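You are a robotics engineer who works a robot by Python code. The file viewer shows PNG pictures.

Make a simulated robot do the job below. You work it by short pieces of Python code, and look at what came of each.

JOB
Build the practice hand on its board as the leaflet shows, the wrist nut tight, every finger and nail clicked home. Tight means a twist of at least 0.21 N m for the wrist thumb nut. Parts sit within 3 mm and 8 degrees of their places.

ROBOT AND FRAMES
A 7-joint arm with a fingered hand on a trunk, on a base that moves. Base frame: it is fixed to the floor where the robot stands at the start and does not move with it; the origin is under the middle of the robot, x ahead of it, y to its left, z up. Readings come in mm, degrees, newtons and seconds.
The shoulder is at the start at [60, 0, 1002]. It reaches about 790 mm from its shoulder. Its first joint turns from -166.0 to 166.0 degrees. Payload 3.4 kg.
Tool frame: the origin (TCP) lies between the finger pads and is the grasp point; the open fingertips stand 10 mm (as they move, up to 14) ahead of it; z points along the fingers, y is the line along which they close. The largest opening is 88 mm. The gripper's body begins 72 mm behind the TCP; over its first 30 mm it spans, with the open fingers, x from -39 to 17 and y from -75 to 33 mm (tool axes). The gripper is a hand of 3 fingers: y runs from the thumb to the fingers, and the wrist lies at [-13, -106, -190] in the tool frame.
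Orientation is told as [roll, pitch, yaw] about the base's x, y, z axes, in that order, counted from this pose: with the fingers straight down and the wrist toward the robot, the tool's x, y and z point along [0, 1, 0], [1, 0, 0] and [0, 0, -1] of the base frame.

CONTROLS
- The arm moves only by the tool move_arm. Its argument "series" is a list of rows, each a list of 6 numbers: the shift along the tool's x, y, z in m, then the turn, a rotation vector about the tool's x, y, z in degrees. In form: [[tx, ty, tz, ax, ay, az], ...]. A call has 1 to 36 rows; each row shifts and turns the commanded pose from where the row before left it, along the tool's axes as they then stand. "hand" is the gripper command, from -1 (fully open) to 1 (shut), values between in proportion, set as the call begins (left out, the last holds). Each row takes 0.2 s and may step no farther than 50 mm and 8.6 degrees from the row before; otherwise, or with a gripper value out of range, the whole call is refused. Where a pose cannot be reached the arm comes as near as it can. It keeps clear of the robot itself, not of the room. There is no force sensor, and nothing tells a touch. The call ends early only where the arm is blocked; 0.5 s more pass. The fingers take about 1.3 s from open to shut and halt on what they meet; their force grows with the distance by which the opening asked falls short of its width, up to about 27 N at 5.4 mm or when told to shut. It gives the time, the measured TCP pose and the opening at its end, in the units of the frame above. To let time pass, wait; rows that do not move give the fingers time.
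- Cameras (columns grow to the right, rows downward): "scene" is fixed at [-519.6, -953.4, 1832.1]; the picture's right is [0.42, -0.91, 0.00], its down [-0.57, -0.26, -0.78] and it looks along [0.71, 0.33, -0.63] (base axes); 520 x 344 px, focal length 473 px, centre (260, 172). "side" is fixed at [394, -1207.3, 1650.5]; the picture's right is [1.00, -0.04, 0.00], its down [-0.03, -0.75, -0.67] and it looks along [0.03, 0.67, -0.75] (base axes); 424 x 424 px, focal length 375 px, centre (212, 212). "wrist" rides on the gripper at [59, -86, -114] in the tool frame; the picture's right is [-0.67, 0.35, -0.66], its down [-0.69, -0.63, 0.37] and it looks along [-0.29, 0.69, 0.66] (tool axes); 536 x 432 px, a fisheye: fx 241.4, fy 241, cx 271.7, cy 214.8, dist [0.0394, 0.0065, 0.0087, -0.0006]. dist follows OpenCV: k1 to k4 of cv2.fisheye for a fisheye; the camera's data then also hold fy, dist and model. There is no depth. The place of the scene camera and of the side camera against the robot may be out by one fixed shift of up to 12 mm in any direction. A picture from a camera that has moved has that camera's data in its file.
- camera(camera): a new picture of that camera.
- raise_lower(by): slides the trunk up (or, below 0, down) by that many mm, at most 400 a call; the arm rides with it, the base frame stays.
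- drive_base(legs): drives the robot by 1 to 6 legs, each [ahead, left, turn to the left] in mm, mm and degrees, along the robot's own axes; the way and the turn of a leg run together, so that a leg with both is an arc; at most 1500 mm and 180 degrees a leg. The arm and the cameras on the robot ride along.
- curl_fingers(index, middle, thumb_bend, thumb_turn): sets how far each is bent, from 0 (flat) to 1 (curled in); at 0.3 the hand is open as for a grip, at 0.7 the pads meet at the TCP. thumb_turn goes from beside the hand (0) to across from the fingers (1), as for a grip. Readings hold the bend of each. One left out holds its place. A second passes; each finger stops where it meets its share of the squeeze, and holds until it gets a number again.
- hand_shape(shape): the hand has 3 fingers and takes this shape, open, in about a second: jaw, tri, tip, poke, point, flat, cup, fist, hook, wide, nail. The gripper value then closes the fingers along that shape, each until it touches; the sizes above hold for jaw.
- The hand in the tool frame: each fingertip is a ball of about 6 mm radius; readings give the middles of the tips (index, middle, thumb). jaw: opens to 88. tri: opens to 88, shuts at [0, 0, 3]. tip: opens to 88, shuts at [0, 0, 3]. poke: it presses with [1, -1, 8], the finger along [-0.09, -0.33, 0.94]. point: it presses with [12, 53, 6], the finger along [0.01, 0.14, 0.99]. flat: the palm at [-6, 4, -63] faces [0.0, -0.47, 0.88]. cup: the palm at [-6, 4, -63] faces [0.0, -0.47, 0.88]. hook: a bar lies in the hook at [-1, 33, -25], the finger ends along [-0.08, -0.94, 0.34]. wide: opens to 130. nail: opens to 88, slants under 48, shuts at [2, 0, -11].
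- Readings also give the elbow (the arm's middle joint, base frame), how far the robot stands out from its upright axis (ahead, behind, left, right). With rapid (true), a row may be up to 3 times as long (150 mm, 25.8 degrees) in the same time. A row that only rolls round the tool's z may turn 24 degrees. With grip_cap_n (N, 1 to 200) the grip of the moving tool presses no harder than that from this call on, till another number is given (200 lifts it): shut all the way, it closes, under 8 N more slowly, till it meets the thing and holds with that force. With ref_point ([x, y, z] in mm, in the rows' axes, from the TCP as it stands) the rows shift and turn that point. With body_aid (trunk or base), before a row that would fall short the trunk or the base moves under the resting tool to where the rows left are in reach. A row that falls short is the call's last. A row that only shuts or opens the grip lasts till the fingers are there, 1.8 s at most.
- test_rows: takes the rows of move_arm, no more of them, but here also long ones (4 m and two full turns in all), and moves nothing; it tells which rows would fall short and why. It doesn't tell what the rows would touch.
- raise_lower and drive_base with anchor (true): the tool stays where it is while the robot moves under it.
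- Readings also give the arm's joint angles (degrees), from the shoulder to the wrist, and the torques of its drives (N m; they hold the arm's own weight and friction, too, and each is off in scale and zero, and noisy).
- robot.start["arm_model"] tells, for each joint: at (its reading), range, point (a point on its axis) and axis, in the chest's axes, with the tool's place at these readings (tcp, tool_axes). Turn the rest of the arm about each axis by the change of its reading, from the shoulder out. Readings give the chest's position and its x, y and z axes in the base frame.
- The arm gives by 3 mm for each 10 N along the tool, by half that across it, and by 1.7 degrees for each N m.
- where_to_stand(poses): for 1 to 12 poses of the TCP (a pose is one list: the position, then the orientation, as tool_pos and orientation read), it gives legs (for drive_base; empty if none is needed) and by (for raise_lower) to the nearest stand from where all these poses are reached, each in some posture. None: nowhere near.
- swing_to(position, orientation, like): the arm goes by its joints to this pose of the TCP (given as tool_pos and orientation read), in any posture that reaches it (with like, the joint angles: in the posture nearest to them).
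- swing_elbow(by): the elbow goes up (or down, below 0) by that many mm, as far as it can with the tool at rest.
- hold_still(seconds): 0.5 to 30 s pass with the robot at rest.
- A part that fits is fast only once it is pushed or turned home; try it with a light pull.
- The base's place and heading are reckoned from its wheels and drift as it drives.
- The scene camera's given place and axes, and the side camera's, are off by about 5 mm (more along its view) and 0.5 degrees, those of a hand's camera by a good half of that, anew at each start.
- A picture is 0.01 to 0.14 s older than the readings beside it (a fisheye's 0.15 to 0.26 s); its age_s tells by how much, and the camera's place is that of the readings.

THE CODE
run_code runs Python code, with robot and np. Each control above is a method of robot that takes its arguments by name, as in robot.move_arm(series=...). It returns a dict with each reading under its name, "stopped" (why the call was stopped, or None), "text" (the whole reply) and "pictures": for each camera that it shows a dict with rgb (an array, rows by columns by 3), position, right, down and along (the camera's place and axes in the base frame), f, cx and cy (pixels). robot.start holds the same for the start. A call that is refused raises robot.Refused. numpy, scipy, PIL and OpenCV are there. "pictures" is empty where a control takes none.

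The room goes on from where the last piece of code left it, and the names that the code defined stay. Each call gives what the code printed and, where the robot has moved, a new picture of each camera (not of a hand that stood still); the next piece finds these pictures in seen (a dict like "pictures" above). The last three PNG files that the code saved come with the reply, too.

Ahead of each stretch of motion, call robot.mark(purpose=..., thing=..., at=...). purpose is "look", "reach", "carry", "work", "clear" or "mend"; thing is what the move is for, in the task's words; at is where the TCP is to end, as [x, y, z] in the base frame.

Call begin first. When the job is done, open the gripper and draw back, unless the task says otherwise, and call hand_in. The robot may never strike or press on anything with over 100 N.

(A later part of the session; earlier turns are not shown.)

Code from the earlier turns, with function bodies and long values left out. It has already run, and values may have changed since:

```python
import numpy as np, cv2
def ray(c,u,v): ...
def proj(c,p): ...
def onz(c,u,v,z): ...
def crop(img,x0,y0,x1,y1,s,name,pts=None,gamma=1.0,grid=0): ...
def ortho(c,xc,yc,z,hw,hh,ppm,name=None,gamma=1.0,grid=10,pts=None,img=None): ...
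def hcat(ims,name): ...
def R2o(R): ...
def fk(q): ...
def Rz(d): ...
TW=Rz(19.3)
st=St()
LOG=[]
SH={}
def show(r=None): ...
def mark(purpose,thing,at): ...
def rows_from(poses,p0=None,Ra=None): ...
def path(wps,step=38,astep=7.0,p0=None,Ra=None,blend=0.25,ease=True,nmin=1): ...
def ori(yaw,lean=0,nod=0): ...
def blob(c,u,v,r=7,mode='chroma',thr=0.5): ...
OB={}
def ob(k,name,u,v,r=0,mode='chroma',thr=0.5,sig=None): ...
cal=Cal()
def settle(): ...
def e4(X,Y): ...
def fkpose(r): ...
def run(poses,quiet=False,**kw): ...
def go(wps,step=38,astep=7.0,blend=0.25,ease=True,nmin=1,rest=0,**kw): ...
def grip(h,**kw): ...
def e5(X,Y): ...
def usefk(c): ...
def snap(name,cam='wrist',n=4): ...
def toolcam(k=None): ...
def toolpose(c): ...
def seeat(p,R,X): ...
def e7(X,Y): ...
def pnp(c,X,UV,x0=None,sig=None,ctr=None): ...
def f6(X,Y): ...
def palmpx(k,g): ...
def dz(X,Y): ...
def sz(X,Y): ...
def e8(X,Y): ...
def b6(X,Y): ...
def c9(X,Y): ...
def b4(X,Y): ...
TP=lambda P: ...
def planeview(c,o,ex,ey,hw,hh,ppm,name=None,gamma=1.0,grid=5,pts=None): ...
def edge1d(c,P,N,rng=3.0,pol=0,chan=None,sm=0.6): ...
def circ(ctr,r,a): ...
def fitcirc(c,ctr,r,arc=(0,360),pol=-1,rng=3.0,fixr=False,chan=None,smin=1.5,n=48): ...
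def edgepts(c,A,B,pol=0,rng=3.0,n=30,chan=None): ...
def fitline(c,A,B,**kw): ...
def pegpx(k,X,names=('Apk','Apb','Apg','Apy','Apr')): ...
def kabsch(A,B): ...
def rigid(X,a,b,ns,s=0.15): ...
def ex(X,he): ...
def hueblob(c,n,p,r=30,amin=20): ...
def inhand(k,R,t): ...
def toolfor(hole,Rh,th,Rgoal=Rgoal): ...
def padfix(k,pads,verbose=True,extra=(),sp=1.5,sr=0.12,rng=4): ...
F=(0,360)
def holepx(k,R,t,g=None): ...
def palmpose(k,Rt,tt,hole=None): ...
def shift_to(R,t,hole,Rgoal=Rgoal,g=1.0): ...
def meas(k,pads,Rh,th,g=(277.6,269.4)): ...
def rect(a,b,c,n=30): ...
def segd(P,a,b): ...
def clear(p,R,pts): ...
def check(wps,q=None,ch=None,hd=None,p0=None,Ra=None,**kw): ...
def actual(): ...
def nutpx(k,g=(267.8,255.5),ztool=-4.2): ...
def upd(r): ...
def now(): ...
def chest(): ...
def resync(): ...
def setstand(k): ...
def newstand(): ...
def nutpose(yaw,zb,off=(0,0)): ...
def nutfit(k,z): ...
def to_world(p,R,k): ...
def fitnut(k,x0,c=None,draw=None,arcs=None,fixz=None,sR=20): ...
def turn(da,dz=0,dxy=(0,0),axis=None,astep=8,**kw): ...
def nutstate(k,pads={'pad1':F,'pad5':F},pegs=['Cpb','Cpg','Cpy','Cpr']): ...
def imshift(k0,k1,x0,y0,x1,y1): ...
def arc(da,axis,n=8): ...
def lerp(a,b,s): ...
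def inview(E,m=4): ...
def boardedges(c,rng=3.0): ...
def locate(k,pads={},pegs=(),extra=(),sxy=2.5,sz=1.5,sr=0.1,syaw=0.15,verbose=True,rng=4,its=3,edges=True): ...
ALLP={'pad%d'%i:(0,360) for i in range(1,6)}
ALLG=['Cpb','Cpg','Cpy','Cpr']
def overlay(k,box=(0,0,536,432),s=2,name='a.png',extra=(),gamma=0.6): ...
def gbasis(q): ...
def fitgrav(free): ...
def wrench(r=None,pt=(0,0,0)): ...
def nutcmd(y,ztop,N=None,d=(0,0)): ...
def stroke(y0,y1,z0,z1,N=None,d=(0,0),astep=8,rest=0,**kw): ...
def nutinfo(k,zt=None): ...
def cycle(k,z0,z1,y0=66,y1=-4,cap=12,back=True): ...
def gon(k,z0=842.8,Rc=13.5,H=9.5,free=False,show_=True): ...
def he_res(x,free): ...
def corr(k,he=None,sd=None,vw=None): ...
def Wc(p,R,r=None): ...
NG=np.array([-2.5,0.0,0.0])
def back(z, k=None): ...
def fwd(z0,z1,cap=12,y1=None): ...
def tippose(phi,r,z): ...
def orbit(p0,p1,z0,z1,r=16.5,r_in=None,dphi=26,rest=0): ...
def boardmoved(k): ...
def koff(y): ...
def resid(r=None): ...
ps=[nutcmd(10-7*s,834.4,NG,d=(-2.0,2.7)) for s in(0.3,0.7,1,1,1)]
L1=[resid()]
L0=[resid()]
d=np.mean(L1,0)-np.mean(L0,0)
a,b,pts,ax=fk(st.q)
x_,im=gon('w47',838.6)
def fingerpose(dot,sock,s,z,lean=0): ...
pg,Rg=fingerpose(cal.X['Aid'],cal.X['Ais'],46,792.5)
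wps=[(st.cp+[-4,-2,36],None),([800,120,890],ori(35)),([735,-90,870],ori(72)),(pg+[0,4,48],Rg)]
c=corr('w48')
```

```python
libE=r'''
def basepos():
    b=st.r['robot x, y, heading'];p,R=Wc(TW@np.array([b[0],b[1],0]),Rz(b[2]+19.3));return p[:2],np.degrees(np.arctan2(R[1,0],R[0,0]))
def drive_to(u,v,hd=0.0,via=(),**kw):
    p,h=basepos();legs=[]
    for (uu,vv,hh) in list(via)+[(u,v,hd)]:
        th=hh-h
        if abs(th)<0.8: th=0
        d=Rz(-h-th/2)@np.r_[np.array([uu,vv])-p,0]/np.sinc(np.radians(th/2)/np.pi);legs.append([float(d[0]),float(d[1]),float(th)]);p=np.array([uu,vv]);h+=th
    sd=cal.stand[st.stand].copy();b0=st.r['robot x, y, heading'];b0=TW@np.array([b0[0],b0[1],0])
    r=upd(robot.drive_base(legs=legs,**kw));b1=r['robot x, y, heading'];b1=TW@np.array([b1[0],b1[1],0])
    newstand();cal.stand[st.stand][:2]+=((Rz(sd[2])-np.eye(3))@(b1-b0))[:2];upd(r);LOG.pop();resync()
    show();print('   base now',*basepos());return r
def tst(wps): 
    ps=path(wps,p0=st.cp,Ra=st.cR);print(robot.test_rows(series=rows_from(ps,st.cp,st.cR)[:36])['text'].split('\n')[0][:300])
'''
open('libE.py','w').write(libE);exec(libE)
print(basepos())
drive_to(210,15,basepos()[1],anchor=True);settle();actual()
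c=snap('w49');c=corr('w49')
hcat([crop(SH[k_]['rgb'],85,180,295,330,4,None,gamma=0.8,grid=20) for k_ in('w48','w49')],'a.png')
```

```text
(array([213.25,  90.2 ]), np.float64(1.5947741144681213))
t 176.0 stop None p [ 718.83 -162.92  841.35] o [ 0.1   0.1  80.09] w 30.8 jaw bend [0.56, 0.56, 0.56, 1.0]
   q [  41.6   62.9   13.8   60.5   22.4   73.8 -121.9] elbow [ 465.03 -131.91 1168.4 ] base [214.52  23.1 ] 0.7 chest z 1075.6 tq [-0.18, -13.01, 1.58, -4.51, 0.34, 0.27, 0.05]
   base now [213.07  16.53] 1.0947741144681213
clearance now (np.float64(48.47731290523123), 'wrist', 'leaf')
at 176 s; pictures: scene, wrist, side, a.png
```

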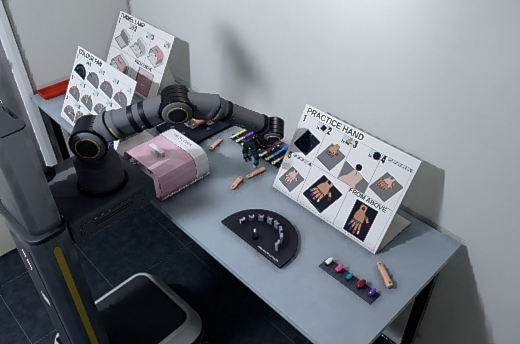

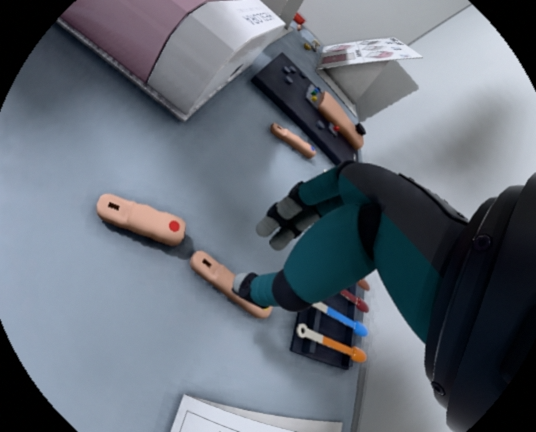

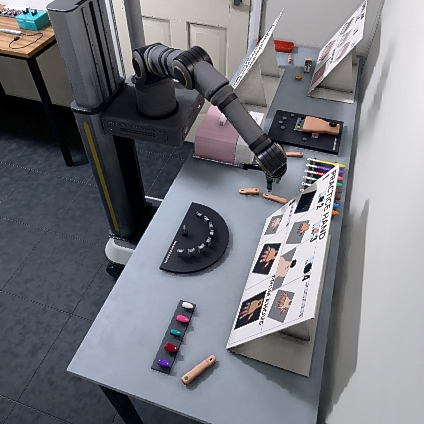

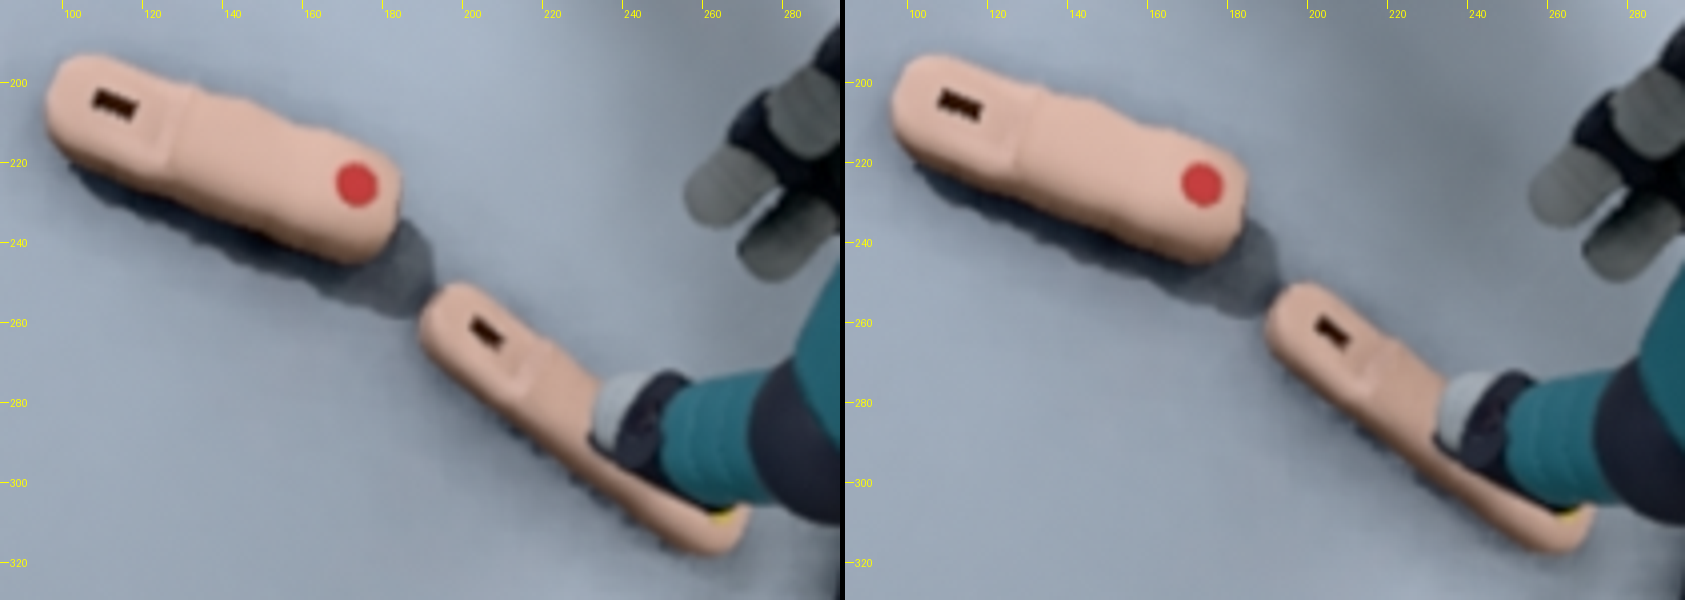

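```python
for n in('Atr','Ats','Aid','Ais','swo'): print(n,cal.X[n])
ex_=[(cal.X['Atr'],ob('w49','Atr',173.6,225.5,r=9),0.3),(cal.X['Ats'],ob('w49','Ats',113.3,205.5,r=10,mode='dark'),0.4),(cal.X['Ais'],ob('w49','Ais',206.3,262.4,r=8,mode='dark'),0.4),(cal.X['swo'],ob('w49','swo',302,330.5,r=4,mode='dark'),0.6)]
c=locate('w49',extra=ex_,edges=False,sxy=6,sz=1.5,syaw=0.6,its=1);print([(proj(c,X)-u).round(2) for X,u,s in ex_]);setstand('w49')
p,R_=pg+(st.cp-toolpose(corr('w49'))[0]),Rg;print(p)
go([(p,R_)],step=18,rest=3)
snap('w50');c=corr('w50')
crop(c['rgb'],130,170,360,340,6,'a.png',gamma=0.8,grid=20,pts=proj(c,np.array([cal.X[n] for n in('Aid','Ais','Atr','Ats')])));print(*wrench())
```

```text
Atr [ 670.81 -152.65  797.97]
Ats [ 627.93 -163.75  793.11]
Aid [ 764.69 -171.16  796.97]
Ais [ 705.74 -161.39  793.28]
swo [ 810.48 -178.01  799.64]
view w49 [-0.34  1.78  1.25  0.01  0.   -0.33] {'x': 0.02} edges 0  tool [ 718.85 -161.33  842.45] [ 0.09  0.15 79.74]
[array([0.05, 0.12]), array([-0.1 , -0.21]), array([ 0.05, -0.03]), array([-0.01,  0.02])]
stand 3 [-0.34 -2.28  0.06]
[ 718.19 -162.95  790.83]
t 178.1 stop None p [ 717.07 -163.56  793.05] o [ 0.    0.1  80.86] w 30.8 jaw bend [0.56, 0.56, 0.56, 1.0]
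   q [  41.3   70.4   13.5   56.2   21.4   71.9 -124.7] elbow [ 474.36 -134.05 1131.6 ] base [214.45  23.29] 0.7 chest z 1077.1 tq [-0.12, -13.3, 1.68, -4.13, 0.33, 0.18, 0.03]
   read-cmd [-1.11 -0.61  2.22] [-0.1   0.02  0.27]
[ 1.07 -0.85 -0.35] [0.22 0.22 0.14]
at 178 s; pictures: scene, wrist, side, a.png
```

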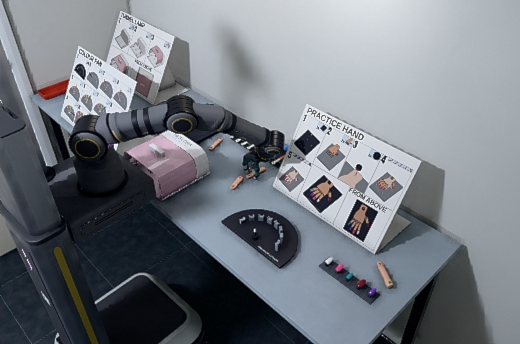

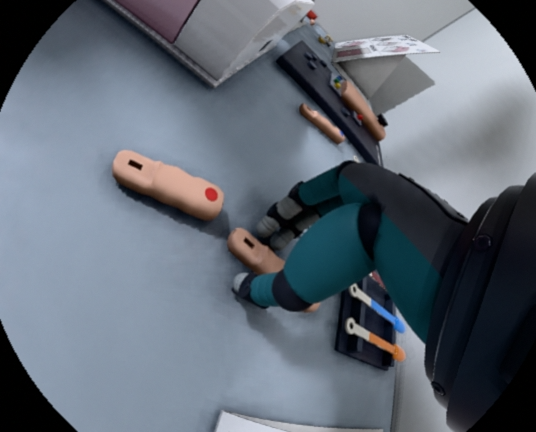

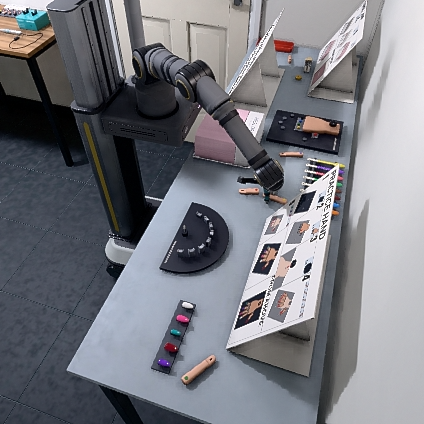

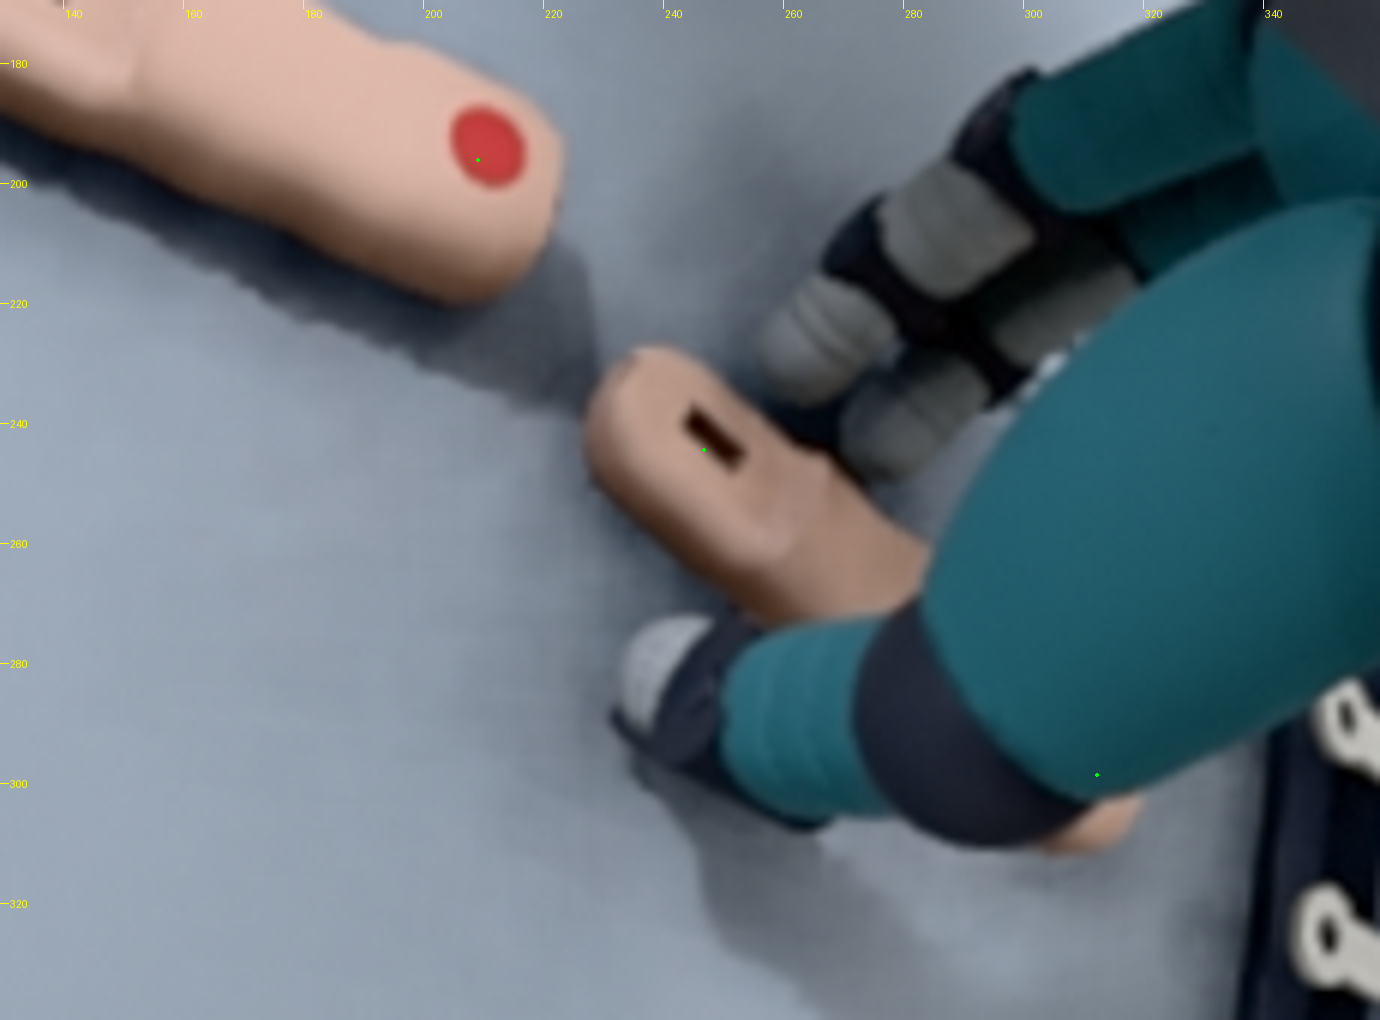

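```python
import inspect
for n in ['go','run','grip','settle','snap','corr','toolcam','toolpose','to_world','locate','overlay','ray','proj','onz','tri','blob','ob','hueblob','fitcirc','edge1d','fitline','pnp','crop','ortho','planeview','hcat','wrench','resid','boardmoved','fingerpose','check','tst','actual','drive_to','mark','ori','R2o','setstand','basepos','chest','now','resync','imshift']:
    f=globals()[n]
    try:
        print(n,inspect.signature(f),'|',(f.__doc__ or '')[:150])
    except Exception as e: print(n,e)
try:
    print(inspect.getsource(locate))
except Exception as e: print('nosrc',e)
print(list(SH.keys())[-12:])
print(SH['w50'].keys())
show()
```

```text
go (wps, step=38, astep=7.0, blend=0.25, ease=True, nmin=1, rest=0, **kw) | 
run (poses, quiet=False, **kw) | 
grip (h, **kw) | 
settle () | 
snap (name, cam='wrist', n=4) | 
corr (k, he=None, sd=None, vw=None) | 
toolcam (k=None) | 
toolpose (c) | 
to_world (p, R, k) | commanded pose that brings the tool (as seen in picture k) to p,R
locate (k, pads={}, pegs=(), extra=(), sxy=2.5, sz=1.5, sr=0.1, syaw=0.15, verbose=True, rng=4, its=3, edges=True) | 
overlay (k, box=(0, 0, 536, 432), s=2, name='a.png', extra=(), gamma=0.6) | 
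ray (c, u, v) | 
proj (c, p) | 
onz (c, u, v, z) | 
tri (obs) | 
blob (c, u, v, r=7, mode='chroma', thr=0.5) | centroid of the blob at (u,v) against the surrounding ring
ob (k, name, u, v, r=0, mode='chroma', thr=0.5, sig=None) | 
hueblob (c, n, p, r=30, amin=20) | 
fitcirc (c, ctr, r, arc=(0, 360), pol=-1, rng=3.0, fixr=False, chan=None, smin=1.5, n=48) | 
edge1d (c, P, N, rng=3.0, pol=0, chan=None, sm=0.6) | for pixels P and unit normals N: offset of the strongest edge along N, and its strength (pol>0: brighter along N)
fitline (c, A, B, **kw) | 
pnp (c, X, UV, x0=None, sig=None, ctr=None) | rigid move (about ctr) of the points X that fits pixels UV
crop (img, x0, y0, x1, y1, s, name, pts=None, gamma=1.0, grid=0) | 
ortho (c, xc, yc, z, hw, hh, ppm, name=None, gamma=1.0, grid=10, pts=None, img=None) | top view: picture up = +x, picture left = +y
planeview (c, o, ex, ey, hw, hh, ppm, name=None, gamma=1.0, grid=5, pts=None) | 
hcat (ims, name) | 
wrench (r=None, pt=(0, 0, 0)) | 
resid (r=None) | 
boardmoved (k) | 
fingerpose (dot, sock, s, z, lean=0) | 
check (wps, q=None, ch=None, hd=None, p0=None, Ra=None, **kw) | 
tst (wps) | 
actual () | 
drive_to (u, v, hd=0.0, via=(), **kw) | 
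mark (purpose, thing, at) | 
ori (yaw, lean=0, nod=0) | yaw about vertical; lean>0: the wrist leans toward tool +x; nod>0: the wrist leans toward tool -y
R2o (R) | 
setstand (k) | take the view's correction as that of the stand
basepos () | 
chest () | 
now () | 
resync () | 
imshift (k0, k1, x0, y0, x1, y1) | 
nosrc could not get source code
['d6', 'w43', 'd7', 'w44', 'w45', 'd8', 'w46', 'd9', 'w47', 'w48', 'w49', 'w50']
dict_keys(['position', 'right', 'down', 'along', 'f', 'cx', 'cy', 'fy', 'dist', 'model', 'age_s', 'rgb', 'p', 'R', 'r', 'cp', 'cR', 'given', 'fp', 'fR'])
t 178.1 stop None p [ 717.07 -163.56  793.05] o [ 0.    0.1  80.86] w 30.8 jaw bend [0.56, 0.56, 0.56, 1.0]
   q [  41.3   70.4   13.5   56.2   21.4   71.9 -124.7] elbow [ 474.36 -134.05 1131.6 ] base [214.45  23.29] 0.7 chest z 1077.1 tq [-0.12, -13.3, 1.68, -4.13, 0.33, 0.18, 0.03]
at 178 s; pictures: none, as the robot has not moved
```

```python
import dis
c=SH['w50']
print(c['p'],R2o(c['R']),c['fp'],c['position'])
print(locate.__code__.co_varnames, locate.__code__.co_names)
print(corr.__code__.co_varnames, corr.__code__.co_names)
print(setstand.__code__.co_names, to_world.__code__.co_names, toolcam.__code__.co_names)
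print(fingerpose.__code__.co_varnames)
print(list(cal.X.keys()))
crop(c['rgb'],0,0,536,432,2,'a.png',gamma=0.7)
crop(c['rgb'],190,170,400,350,5,'b.png',gamma=0.7,grid=20)
```

```text
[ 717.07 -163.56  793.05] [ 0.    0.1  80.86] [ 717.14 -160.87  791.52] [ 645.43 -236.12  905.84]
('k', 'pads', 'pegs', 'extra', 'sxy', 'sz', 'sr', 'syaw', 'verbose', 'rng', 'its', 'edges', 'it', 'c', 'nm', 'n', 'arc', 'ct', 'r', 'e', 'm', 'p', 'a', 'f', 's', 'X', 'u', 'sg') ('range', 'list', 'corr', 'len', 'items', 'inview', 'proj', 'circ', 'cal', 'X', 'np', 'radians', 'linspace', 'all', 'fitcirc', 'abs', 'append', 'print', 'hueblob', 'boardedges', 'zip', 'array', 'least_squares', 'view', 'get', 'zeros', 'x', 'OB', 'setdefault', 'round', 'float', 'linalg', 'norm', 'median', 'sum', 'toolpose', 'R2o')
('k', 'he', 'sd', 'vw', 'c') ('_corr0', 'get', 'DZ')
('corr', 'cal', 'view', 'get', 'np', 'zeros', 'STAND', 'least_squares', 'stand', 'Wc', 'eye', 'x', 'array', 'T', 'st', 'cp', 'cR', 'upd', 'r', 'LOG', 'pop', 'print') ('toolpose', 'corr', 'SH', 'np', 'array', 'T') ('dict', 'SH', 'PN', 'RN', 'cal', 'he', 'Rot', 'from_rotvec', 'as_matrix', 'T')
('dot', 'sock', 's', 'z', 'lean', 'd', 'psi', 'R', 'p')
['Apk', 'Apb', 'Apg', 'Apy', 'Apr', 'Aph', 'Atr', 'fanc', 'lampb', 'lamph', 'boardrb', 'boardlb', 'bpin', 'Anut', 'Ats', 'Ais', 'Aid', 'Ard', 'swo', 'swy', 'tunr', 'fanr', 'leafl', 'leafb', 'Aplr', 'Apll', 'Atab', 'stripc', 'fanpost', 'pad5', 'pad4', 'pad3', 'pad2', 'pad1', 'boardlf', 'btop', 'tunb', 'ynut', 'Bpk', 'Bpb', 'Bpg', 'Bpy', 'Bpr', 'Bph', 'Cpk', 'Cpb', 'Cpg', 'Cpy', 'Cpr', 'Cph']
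at 178 s; pictures: a.png, b.png
```

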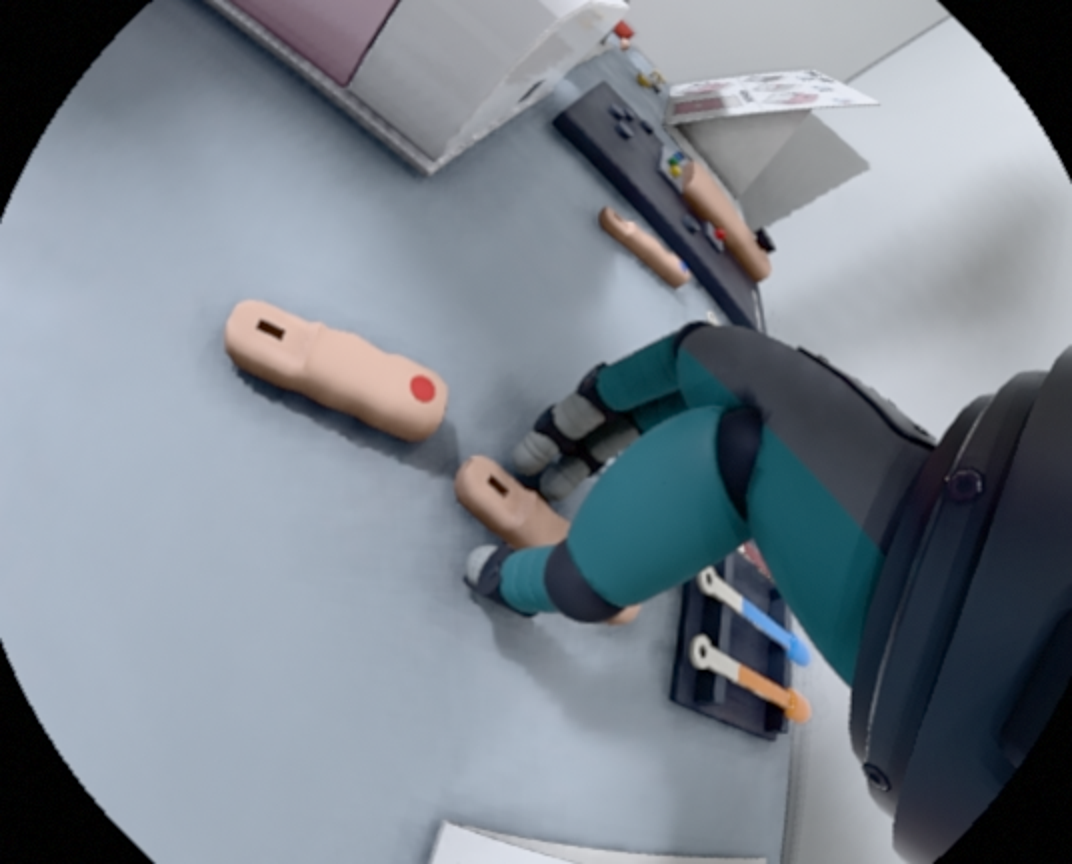

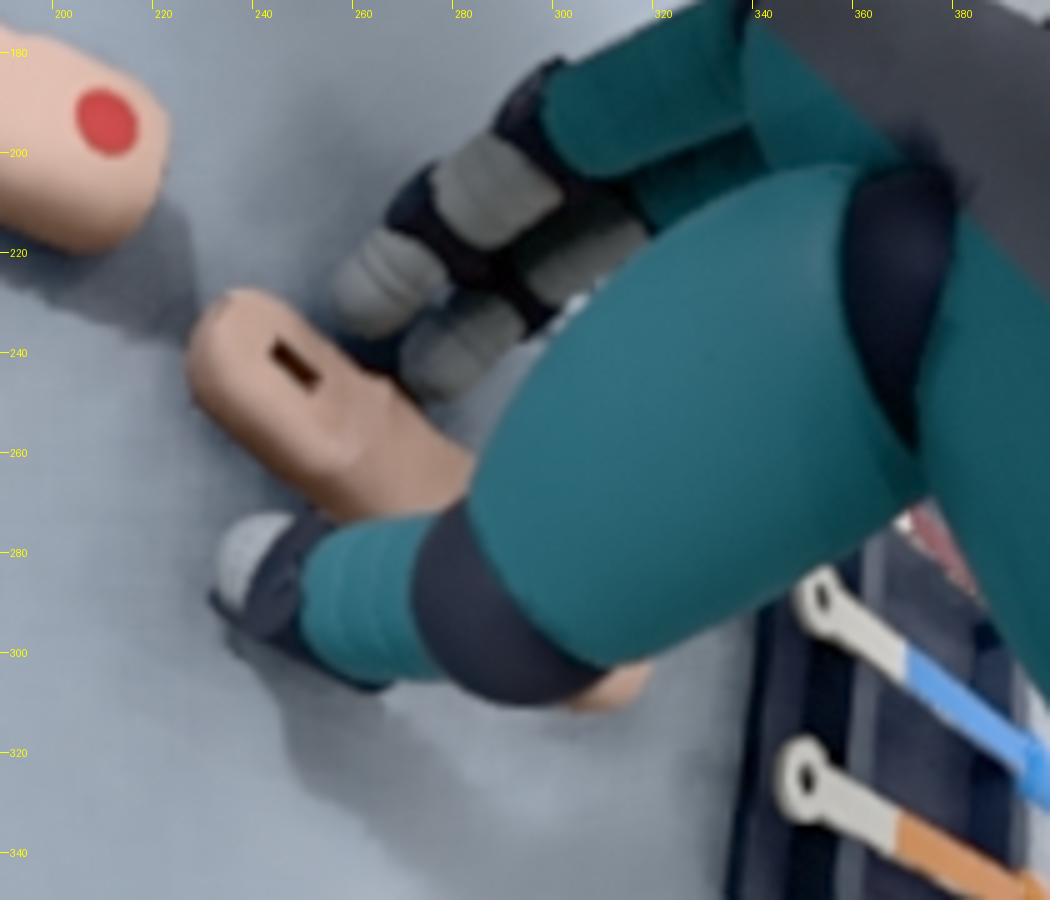

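```python
k='w50'
c=corr(k)
for n,u,v,r,m in [('Ais',248.7,242.3,7,'dark'),('Atr',211,193.6,9,'chroma'),('Ats',135,164,9,'dark'),('swo',350.7,325.3,3,'dark')]:
    print(n,cal.X[n].round(1),np.round(proj(c,cal.X[n]),1),(u,v))
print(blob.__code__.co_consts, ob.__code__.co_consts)
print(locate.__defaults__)
print(SH['w50'].get('given'))
```

```text
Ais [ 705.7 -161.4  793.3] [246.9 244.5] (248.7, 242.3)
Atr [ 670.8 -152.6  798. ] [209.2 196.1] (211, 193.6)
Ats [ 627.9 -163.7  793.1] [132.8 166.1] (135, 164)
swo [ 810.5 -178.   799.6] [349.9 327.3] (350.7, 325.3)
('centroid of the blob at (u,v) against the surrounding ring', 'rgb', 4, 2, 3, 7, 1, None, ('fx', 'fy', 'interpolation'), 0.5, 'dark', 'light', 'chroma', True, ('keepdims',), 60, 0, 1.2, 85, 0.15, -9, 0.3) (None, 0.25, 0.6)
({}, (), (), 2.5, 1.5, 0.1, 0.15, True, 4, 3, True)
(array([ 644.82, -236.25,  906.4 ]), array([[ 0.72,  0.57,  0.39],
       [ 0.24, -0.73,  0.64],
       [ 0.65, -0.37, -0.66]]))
at 178 s; pictures: none, as the robot has not moved
```

```python
k='w50'
c=corr(k)
ex=[]
for n,u,v,r,m in [('Ais',248.7,242.3,7,'dark'),('Atr',211,193.6,9,'chroma'),('Ats',135,164,9,'dark'),('swo',350.7,325.3,3,'dark')]:
    b=blob(c,u,v,r,m); print(n,b)
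    ex.append((cal.X[n],np.array(b[:2]) if np.ndim(b[0])==0 else np.array(b[0]),0.4))
locate(k,extra=ex,edges=False,sxy=2,sz=1.5)
c=corr(k)
p,R=toolpose(c); print(p,R2o(R))
for n in ['Ais','Aid']:
    print(n,R.T@(cal.X[n]-p))
print(SH[k]['r']['text'][-1500:] if 'text' in SH[k]['r'] else SH[k]['r'].keys())
```

```text
Ais [248.59 242.65]
Atr [210.87 193.94]
Ats [134.91 164.34]
swo [350.96 325.48]
view w50 [-0.27 -1.33 -0.61 -0.01  0.02 -0.05] {'x': 0.09} edges 0  tool [ 716.77 -163.98  793.12] [ 0.16  0.13 80.79]
[ 716.77 -163.98  793.12] [ 0.16  0.13 80.79]
Ais [11.3   0.78 -0.13]
Aid [-48.44   0.57  -3.98]
dict_keys(['stopped', 'time_s', 'tool_pos', 'orientation', 'width', 'shape', 'bend', 'fingertips', 'joint angles', 'joint torques', 'elbow', "joints allow a turn about the tool's z of", 'trunk travel left (down, up)', 'robot x, y, heading', 'stands out', 'chest position', 'chest axes'])
at 178 s; pictures: none, as the robot has not moved
```

```python
pt,Rt=toolpose(corr('w50'))
tgt=pt+Rt@np.array([-4,0.7,0.3])
p,R=to_world(tgt,Rt,'w50')
print(p,st.cp,R2o(R))
mark('reach','index finger',p)
go([(p,None)],nmin=2,rest=0,quiet=True)
grip(1,grip_cap_n=9)
settle()
snap('w51')
c=SH['w51']
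print(st.r['fingertips'],st.r['width'],st.r['bend'])
crop(c['rgb'],190,170,400,350,5,'b.png',gamma=0.7,grid=20)
```

```text
[ 722.25 -162.9   790.52] [ 718.19 -162.95  790.83] [-0.   0.  80.6]
t 180.2 stop None p [ 720.1  -162.81  791.95] o [ 0.1  -0.1  80.76] w 11.4 jaw bend [0.66, 0.65, 0.63, 1.0]
   q [  40.7   71.8   13.5   53.6   21.4   72.9 -124. ] elbow [ 473.46 -136.91 1124.9 ] base [214.45  23.29] 0.7 chest z 1077.1 tq [-0.18, -11.89, 1.2, -4.07, 0.14, -0.25, -0.08]
   read-cmd [-2.15  0.09  1.43] [0.11 0.08 0.17]
[[4.0, 10.0, 3.0], [-8.7, 10.5, 2.3], [-0.4, -13.9, 2.4]] 11.9 [0.66, 0.66, 0.63, 1.0]
at 181 s; pictures: scene, wrist, side, b.png
```

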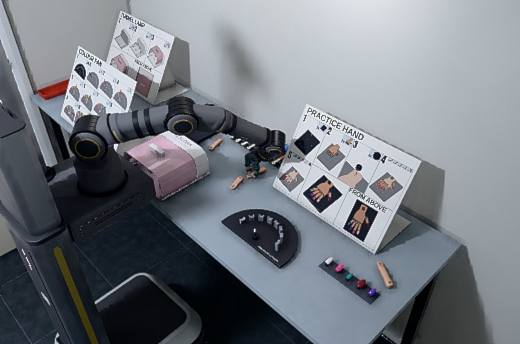

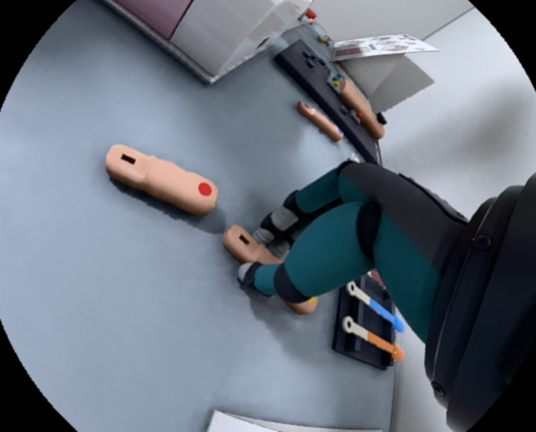

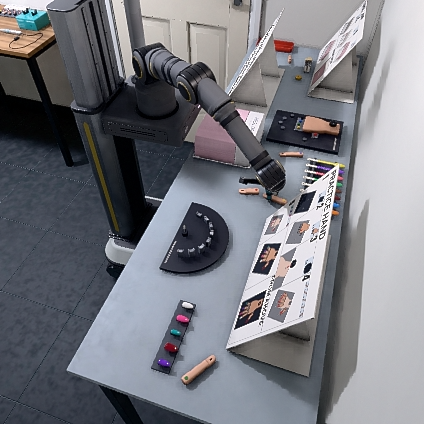

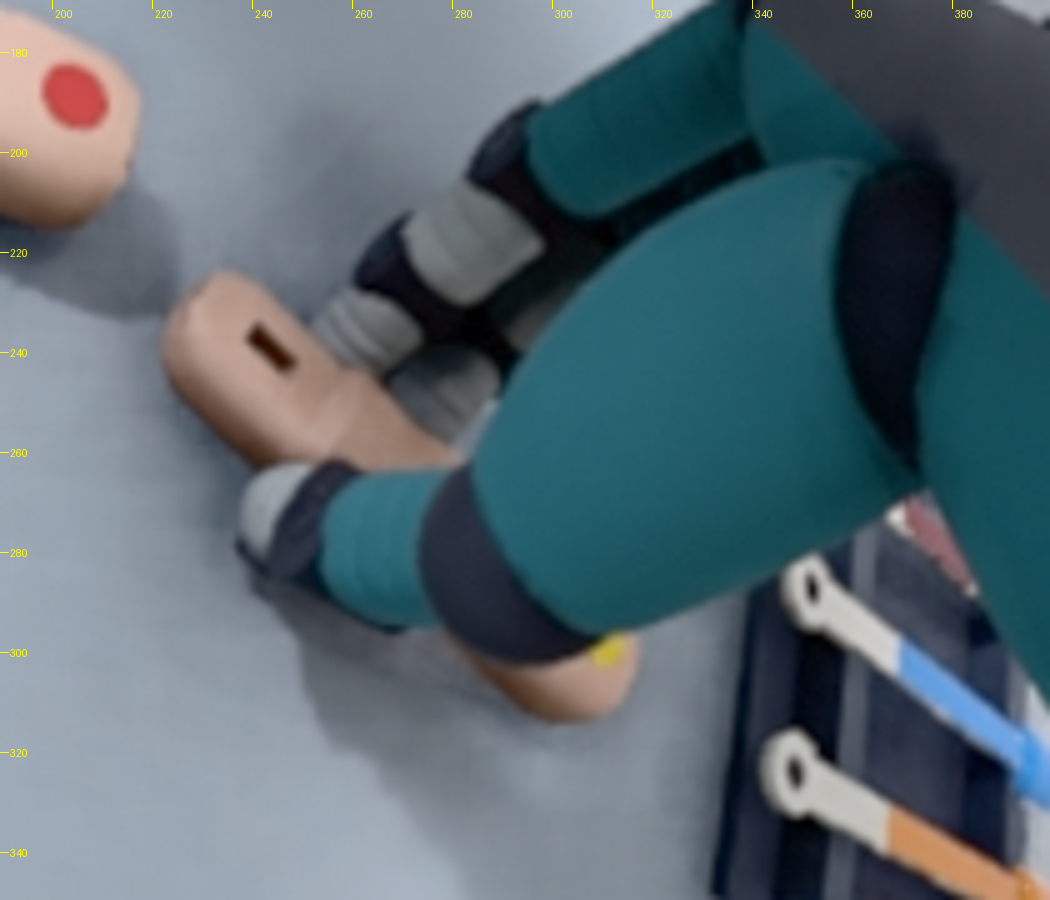

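```python
k='w51'
c=corr(k)
ex=[]
for n,u,v,r,m in [('Atr',204.5,189,9,'chroma'),('Ats',128,158,9,'dark'),('swo',348.7,323.8,3,'dark')]:
    b=blob(c,u,v,r,m); print(n,b)
    ex.append((cal.X[n],np.array(b),0.4))
locate(k,extra=ex,edges=False,sxy=2,sz=1.0)
c=corr(k)
p,R=toolpose(c)
b=blob(c,244,239,7,'dark'); print(b)
S=onz(c,b[0],b[1],793.3); print('sock',S,R.T@(S-p))
D=onz(c,311,299.3,797.5); print('dot',D,R.T@(D-p))
print(cal.X['Aid'],proj(c,cal.X['Aid']))
crop(c['rgb'],280,280,330,320,16,'b.png',gamma=0.8,grid=5,pts=[proj(c,cal.X['Aid']+3.5*np.array([np.cos(a),np.sin(a),0])) for a in np.linspace(0,6.28,16)])
ortho(c,735,-165,795,50,40,10,'a.png')
```

```text
Atr [204.47 188.84]
Ats [127.86 158.75]
swo [348.61 324.1 ]
view w51 [-0.35 -1.25 -0.68 -0.01  0.04 -0.05] {'x': 0.18} edges 0  tool [ 721.49 -163.69  792.55] [ 0.2   0.06 80.81]
[243.81 239.49]
sock [ 706.58 -161.63  793.3 ] [15.05 -0.35 -0.7 ]
dot [ 766.11 -174.38  797.5 ] [-45.74  -3.43  -5.11]
[ 764.69 -171.16  796.97] [309.78 294.27]
at 181 s; pictures: b.png, a.png
```

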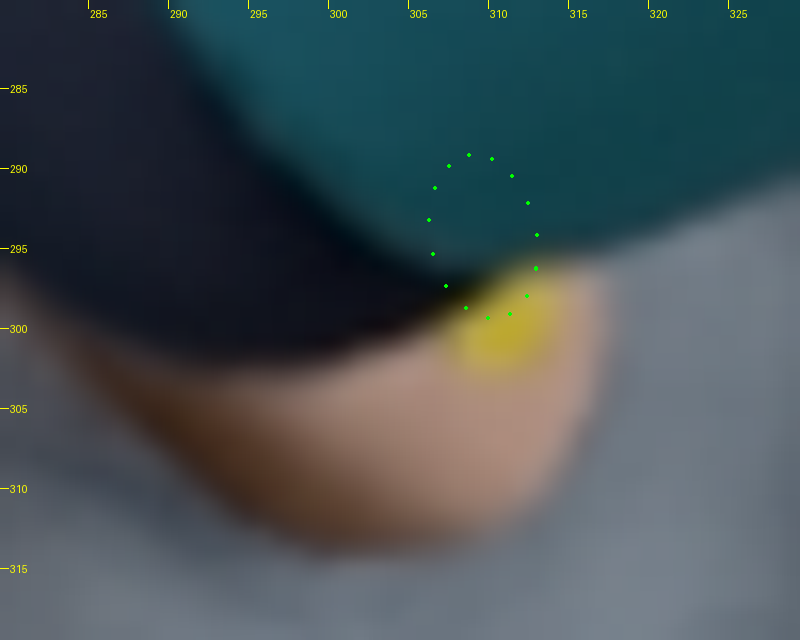

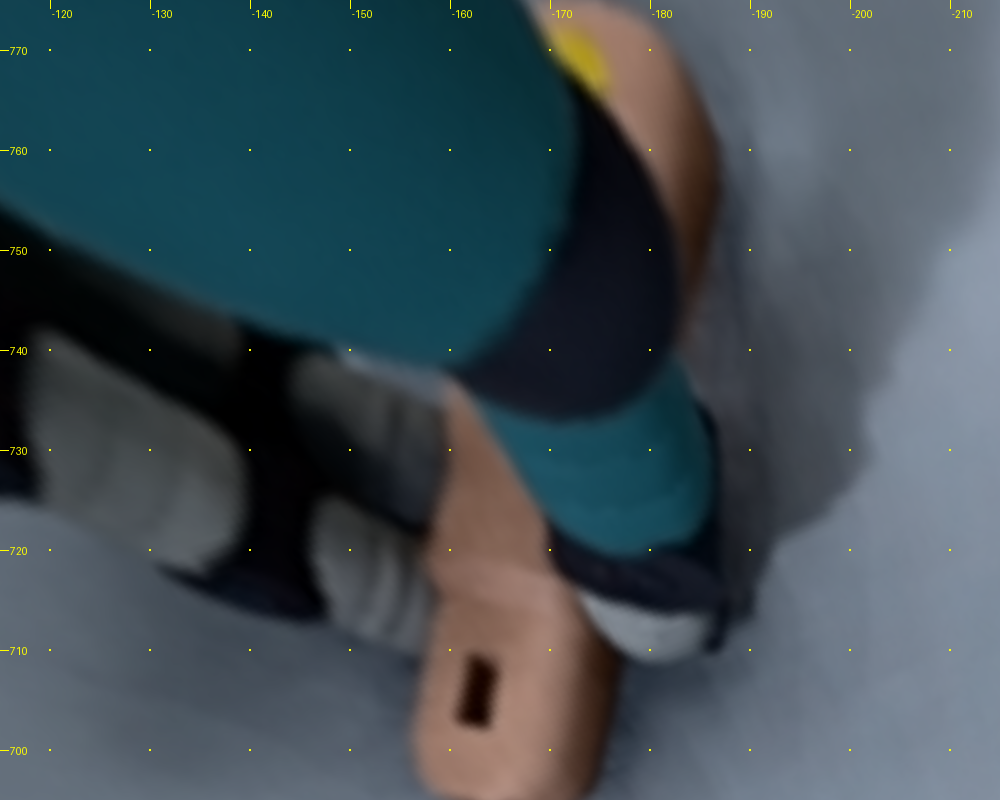

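```python
def dotfit(c,ctr,z,r=3.5,nrm=np.array([0,0,1.]),mask=None,col='y',rng=9,show_=False):
    """fit a disc of radius r at height z to the colour blob (may be partly hidden)"""
    return None
def hue_img(img):
    import cv2
    return cv2.cvtColor(img,cv2.COLOR_RGB2HSV_FULL)
c=corr('w51'); p,R=toolpose(c)
D=onz(c,310.7,297.4,797.2); S=onz(c,243.8,239.5,793.3)
dt=R.T@(D-p); s_t=R.T@(S-p); print(dt,s_t,np.linalg.norm(D-S))
def seatpose(dt,s_t,peg,pad,zdot,dz=0):
    d=peg[:2]-pad[:2]; hd=np.degrees(np.arctan2(d[1],d[0]))
    # heading of finger in tool frame
    R0=ori(90); v=R0@(dt-s_t); a=np.degrees(np.arctan2(v[1],v[0]))
    R=ori(90+hd-a)
    p=np.array([peg[0],peg[1],zdot+dz])-R@dt
    return p,R
pS,RS=seatpose(dt,s_t,cal.X['Cpy'],cal.X['pad2'],821.7); print(pS,R2o(RS))
wps=[(st.cp+[0,0,30],None),(np.array([720,-120,850]),ori(84)),(np.array([708,150,850]),ori(98)),(pS+[0,0,16],RS)]
print(check(wps)); print(tst(wps))
```

```text
[-45.25  -2.15  -4.81] [15.05 -0.37 -0.7 ] 60.475236580020876
[707.22 194.88 816.89] [  0.     0.   100.27]
min clearance 29 ('wrist', 'leaf') at [722.0, -158.0, 805.0] | end 52 ('cam', 'lamp') ik err 0.0 q [  10.   55.   25.   83.   22.   50. -109.] elbow [ 502.    1. 1205.]
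[   9.82   54.57   24.85   82.74   22.23   50.12 -108.78]
every row is in reach
None
at 181 s; pictures: scene, wrist, side
```

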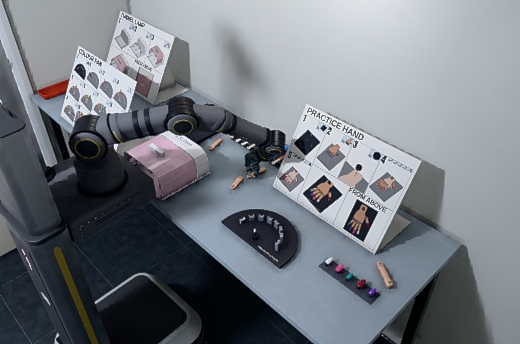

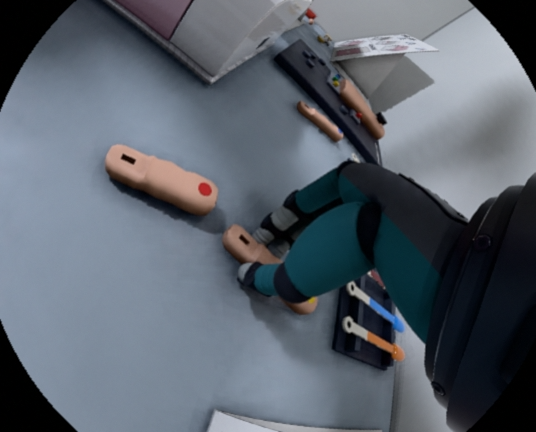

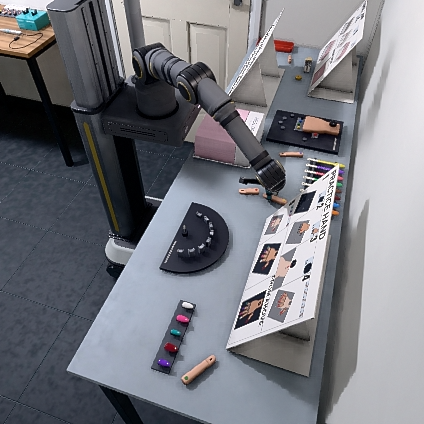

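```python
mark('carry','index finger',pS)
go(wps[:3]+[(pS+[0,0,14],RS)],step=34,rest=3)
snap('w52')
c=SH['w52']
print(st.r['fingertips'],st.r['width'])
crop(c['rgb'],170,130,400,350,4.5,'b.png',gamma=0.7,grid=20)
overlay('w52')
```

```text
t 184.9 stop None p [707.51 195.69 830.65] o [  0.     0.   100.26] w 10.6 jaw bend [0.66, 0.66, 0.64, 1.0]
   q [   9.6   54.8   24.7   82.7   22.4   49.9 -108.8] elbow [ 503.08    0.29 1201.6 ] base [214.45  23.29] 0.7 chest z 1076.5 tq [0.09, -11.55, 2.5, -4.02, 0.33, 0.2, -0.02]
   read-cmd [ 0.29  0.82 -0.24] [ 0.    0.   -0.01]
[[4.9, 9.5, 4.3], [-9.2, 9.9, 3.5], [-0.5, -13.6, 2.9]] 10.6
Traceback (most recent call last):
  File "code93", line 7, in <module>
    crop(c['rgb'],170,130,400,350,4.5,'b.png',gamma=0.7,grid=20)
    ~~~~^^^^^^^^^^^^^^^^^^^^^^^^^^^^^^^^^^^^^^^^^^^^^^^^^^^^^^^^
TypeError: 'float' object cannot be interpreted as an integer
at 185 s; pictures: scene, wrist, side
```

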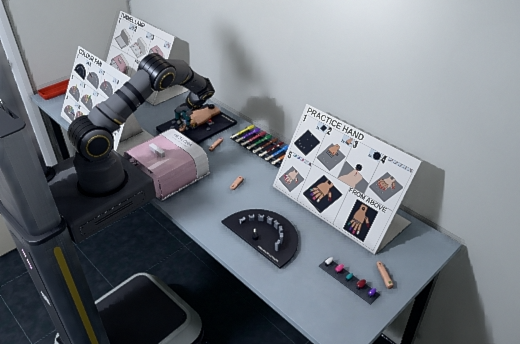

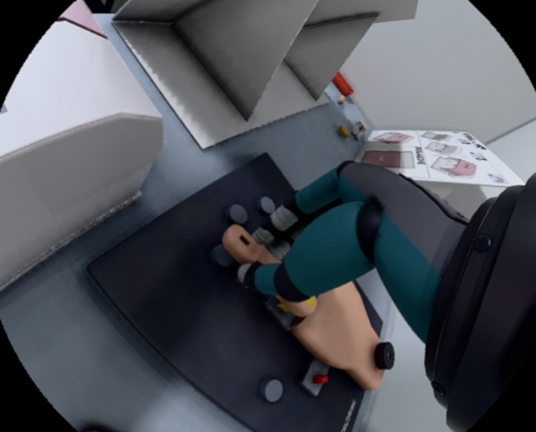

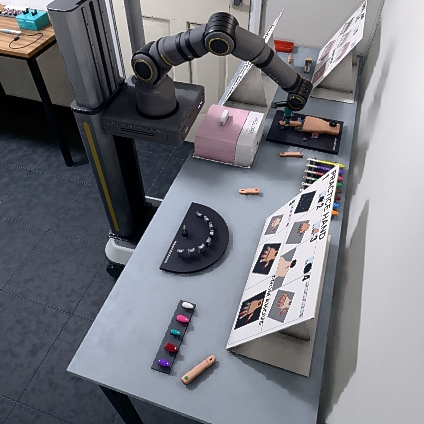

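```python
k='w52'
print(ALLP,ALLG)
c=SH[k]
crop(c['rgb'],190,180,400,410,4,'b.png',gamma=0.6,grid=20)
locate(k,pads={n:ALLP[n] for n in ['pad5','pad4','pad1']},pegs=['Cpr'])
overlay(k)
```

```text
{'pad1': (0, 360), 'pad2': (0, 360), 'pad3': (0, 360), 'pad4': (0, 360), 'pad5': (0, 360)} ['Cpb', 'Cpg', 'Cpy', 'Cpr']
view w52 [-1.74  0.19 -0.45  0.11  0.    0.19] {'pad1': 0.02, 'Cpr': 0.65} edges 39 0.3 tool [705.99 196.38 829.98] [  0.06  -0.09 100.36]
at 185 s; pictures: b.png, a.png
```

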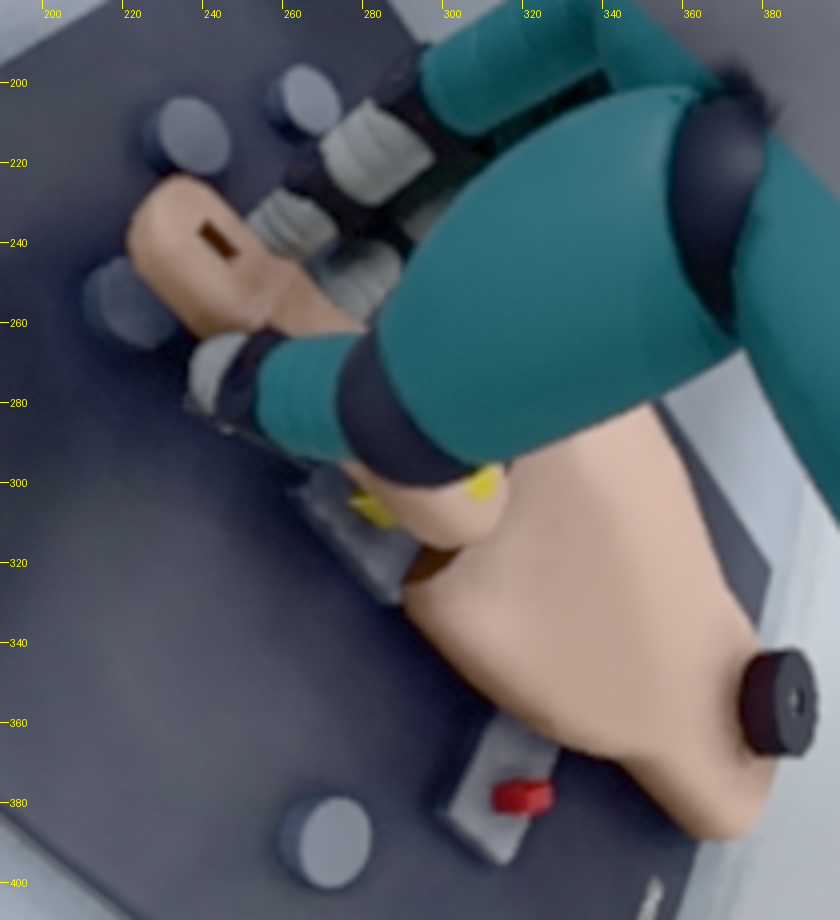

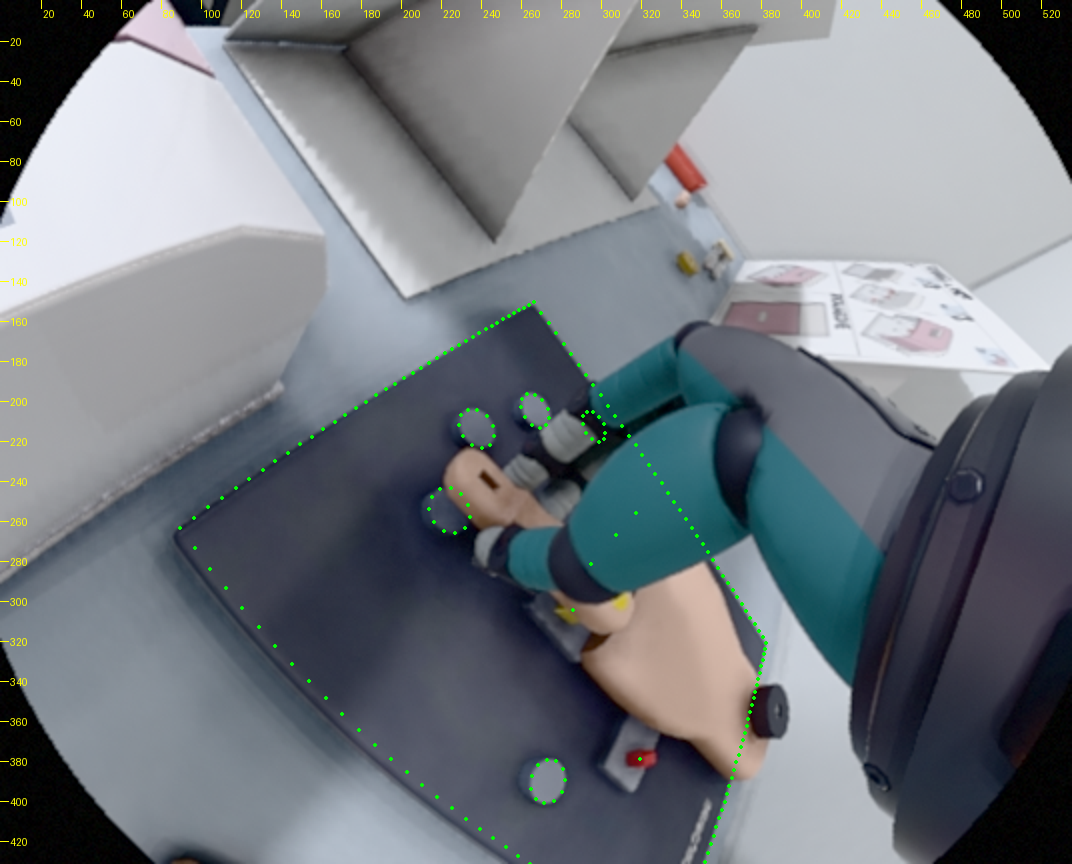

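```python
k='w52'
OB[k]=[] if k in OB and isinstance(OB[k],list) else OB.get(k)
locate(k,pads={n:F for n in ['pad3','pad4','pad1']},pegs=['Cpr'])
c=corr(k); p,R=toolpose(c)
b=blob(c,244,239,7,'dark'); print(b)
ct=toolcam(k)
def ontool(ct,u,v,zt):
    d=ray(ct,u,v); o=np.array(ct['position']); return o+d*(zt-o[2])/d[2]
print(ontool(ct,b[0],b[1],-0.7), ontool(toolcam('w51'),243.81,239.49,-0.7))
def pegwire(c,ctr,hd):
    a=np.radians(hd); ex=np.array([np.cos(a),np.sin(a),0]); ey=np.array([-np.sin(a),np.cos(a),0])
    return [proj(c,ctr+ex*sx*4.5+ey*sy*2.5+[0,0,sz*4]) for sx in(-1,1) for sy in(-1,1) for sz in(-1,1)]
i1=crop(SH['w51']['rgb'],270,280,330,325,12,'b.png',gamma=0.8,grid=5)
i2=crop(SH['w52']['rgb'],270,280,330,325,12,'c.png',gamma=0.8,grid=5,pts=pegwire(c,cal.X['Cpy'],8.5))
```

```text
view w52 [-1.68  0.11 -0.6   0.09 -0.03  0.25] {'pad3': 0.09, 'pad1': 0.07, 'Cpr': 0.61} edges 39 0.21 tool [706.01 196.31 829.82] [  0.04  -0.06 100.42]
[244.1  240.05]
Traceback (most recent call last):
  File "code95", line 10, in <module>
    print(ontool(ct,b[0],b[1],-0.7), ontool(toolcam('w51'),243.81,239.49,-0.7))
          ~~~~~~^^^^^^^^^^^^^^^^^^^
  File "code95", line 9, in ontool
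    d=ray(ct,u,v); o=np.array(ct['position']); return o+d*(zt-o[2])/d[2]
                                                        ~^^~~~~~~~~
TypeError: can't multiply sequence by non-int of type 'numpy.float64'
at 185 s; pictures: none, as the robot has not moved
```

```python
print(type(ray(ct,244,240)),ray(ct,244,240))
def ontool(ct,u,v,zt):
    return onz(ct,u,v,zt)
print(ontool(ct,b[0],b[1],-0.7), ontool(toolcam('w51'),243.81,239.49,-0.7))
def pegwire(c,ctr,hd):
    a=np.radians(hd); ex=np.array([np.cos(a),np.sin(a),0]); ey=np.array([-np.sin(a),np.cos(a),0])
    return [proj(c,ctr+ex*sx*4.5+ey*sy*2.5+[0,0,sz*4]) for sx in(-1,1) for sy in(-1,1) for sz in(-1,1)]
i1=crop(SH['w51']['rgb'],270,280,330,325,12,'b.png',gamma=0.8,grid=5)
i2=crop(SH['w52']['rgb'],270,280,330,325,12,'c.png',gamma=0.8,grid=5,pts=pegwire(c,cal.X['Cpy'],8.5))
```

```text
<class 'tuple'> (array([  55.29,  -83.35, -109.44]), array([-0.28,  0.58,  0.76]))
[14.72 -0.52 -0.7 ] [15.05 -0.35 -0.7 ]
at 185 s; pictures: b.png, c.png
```

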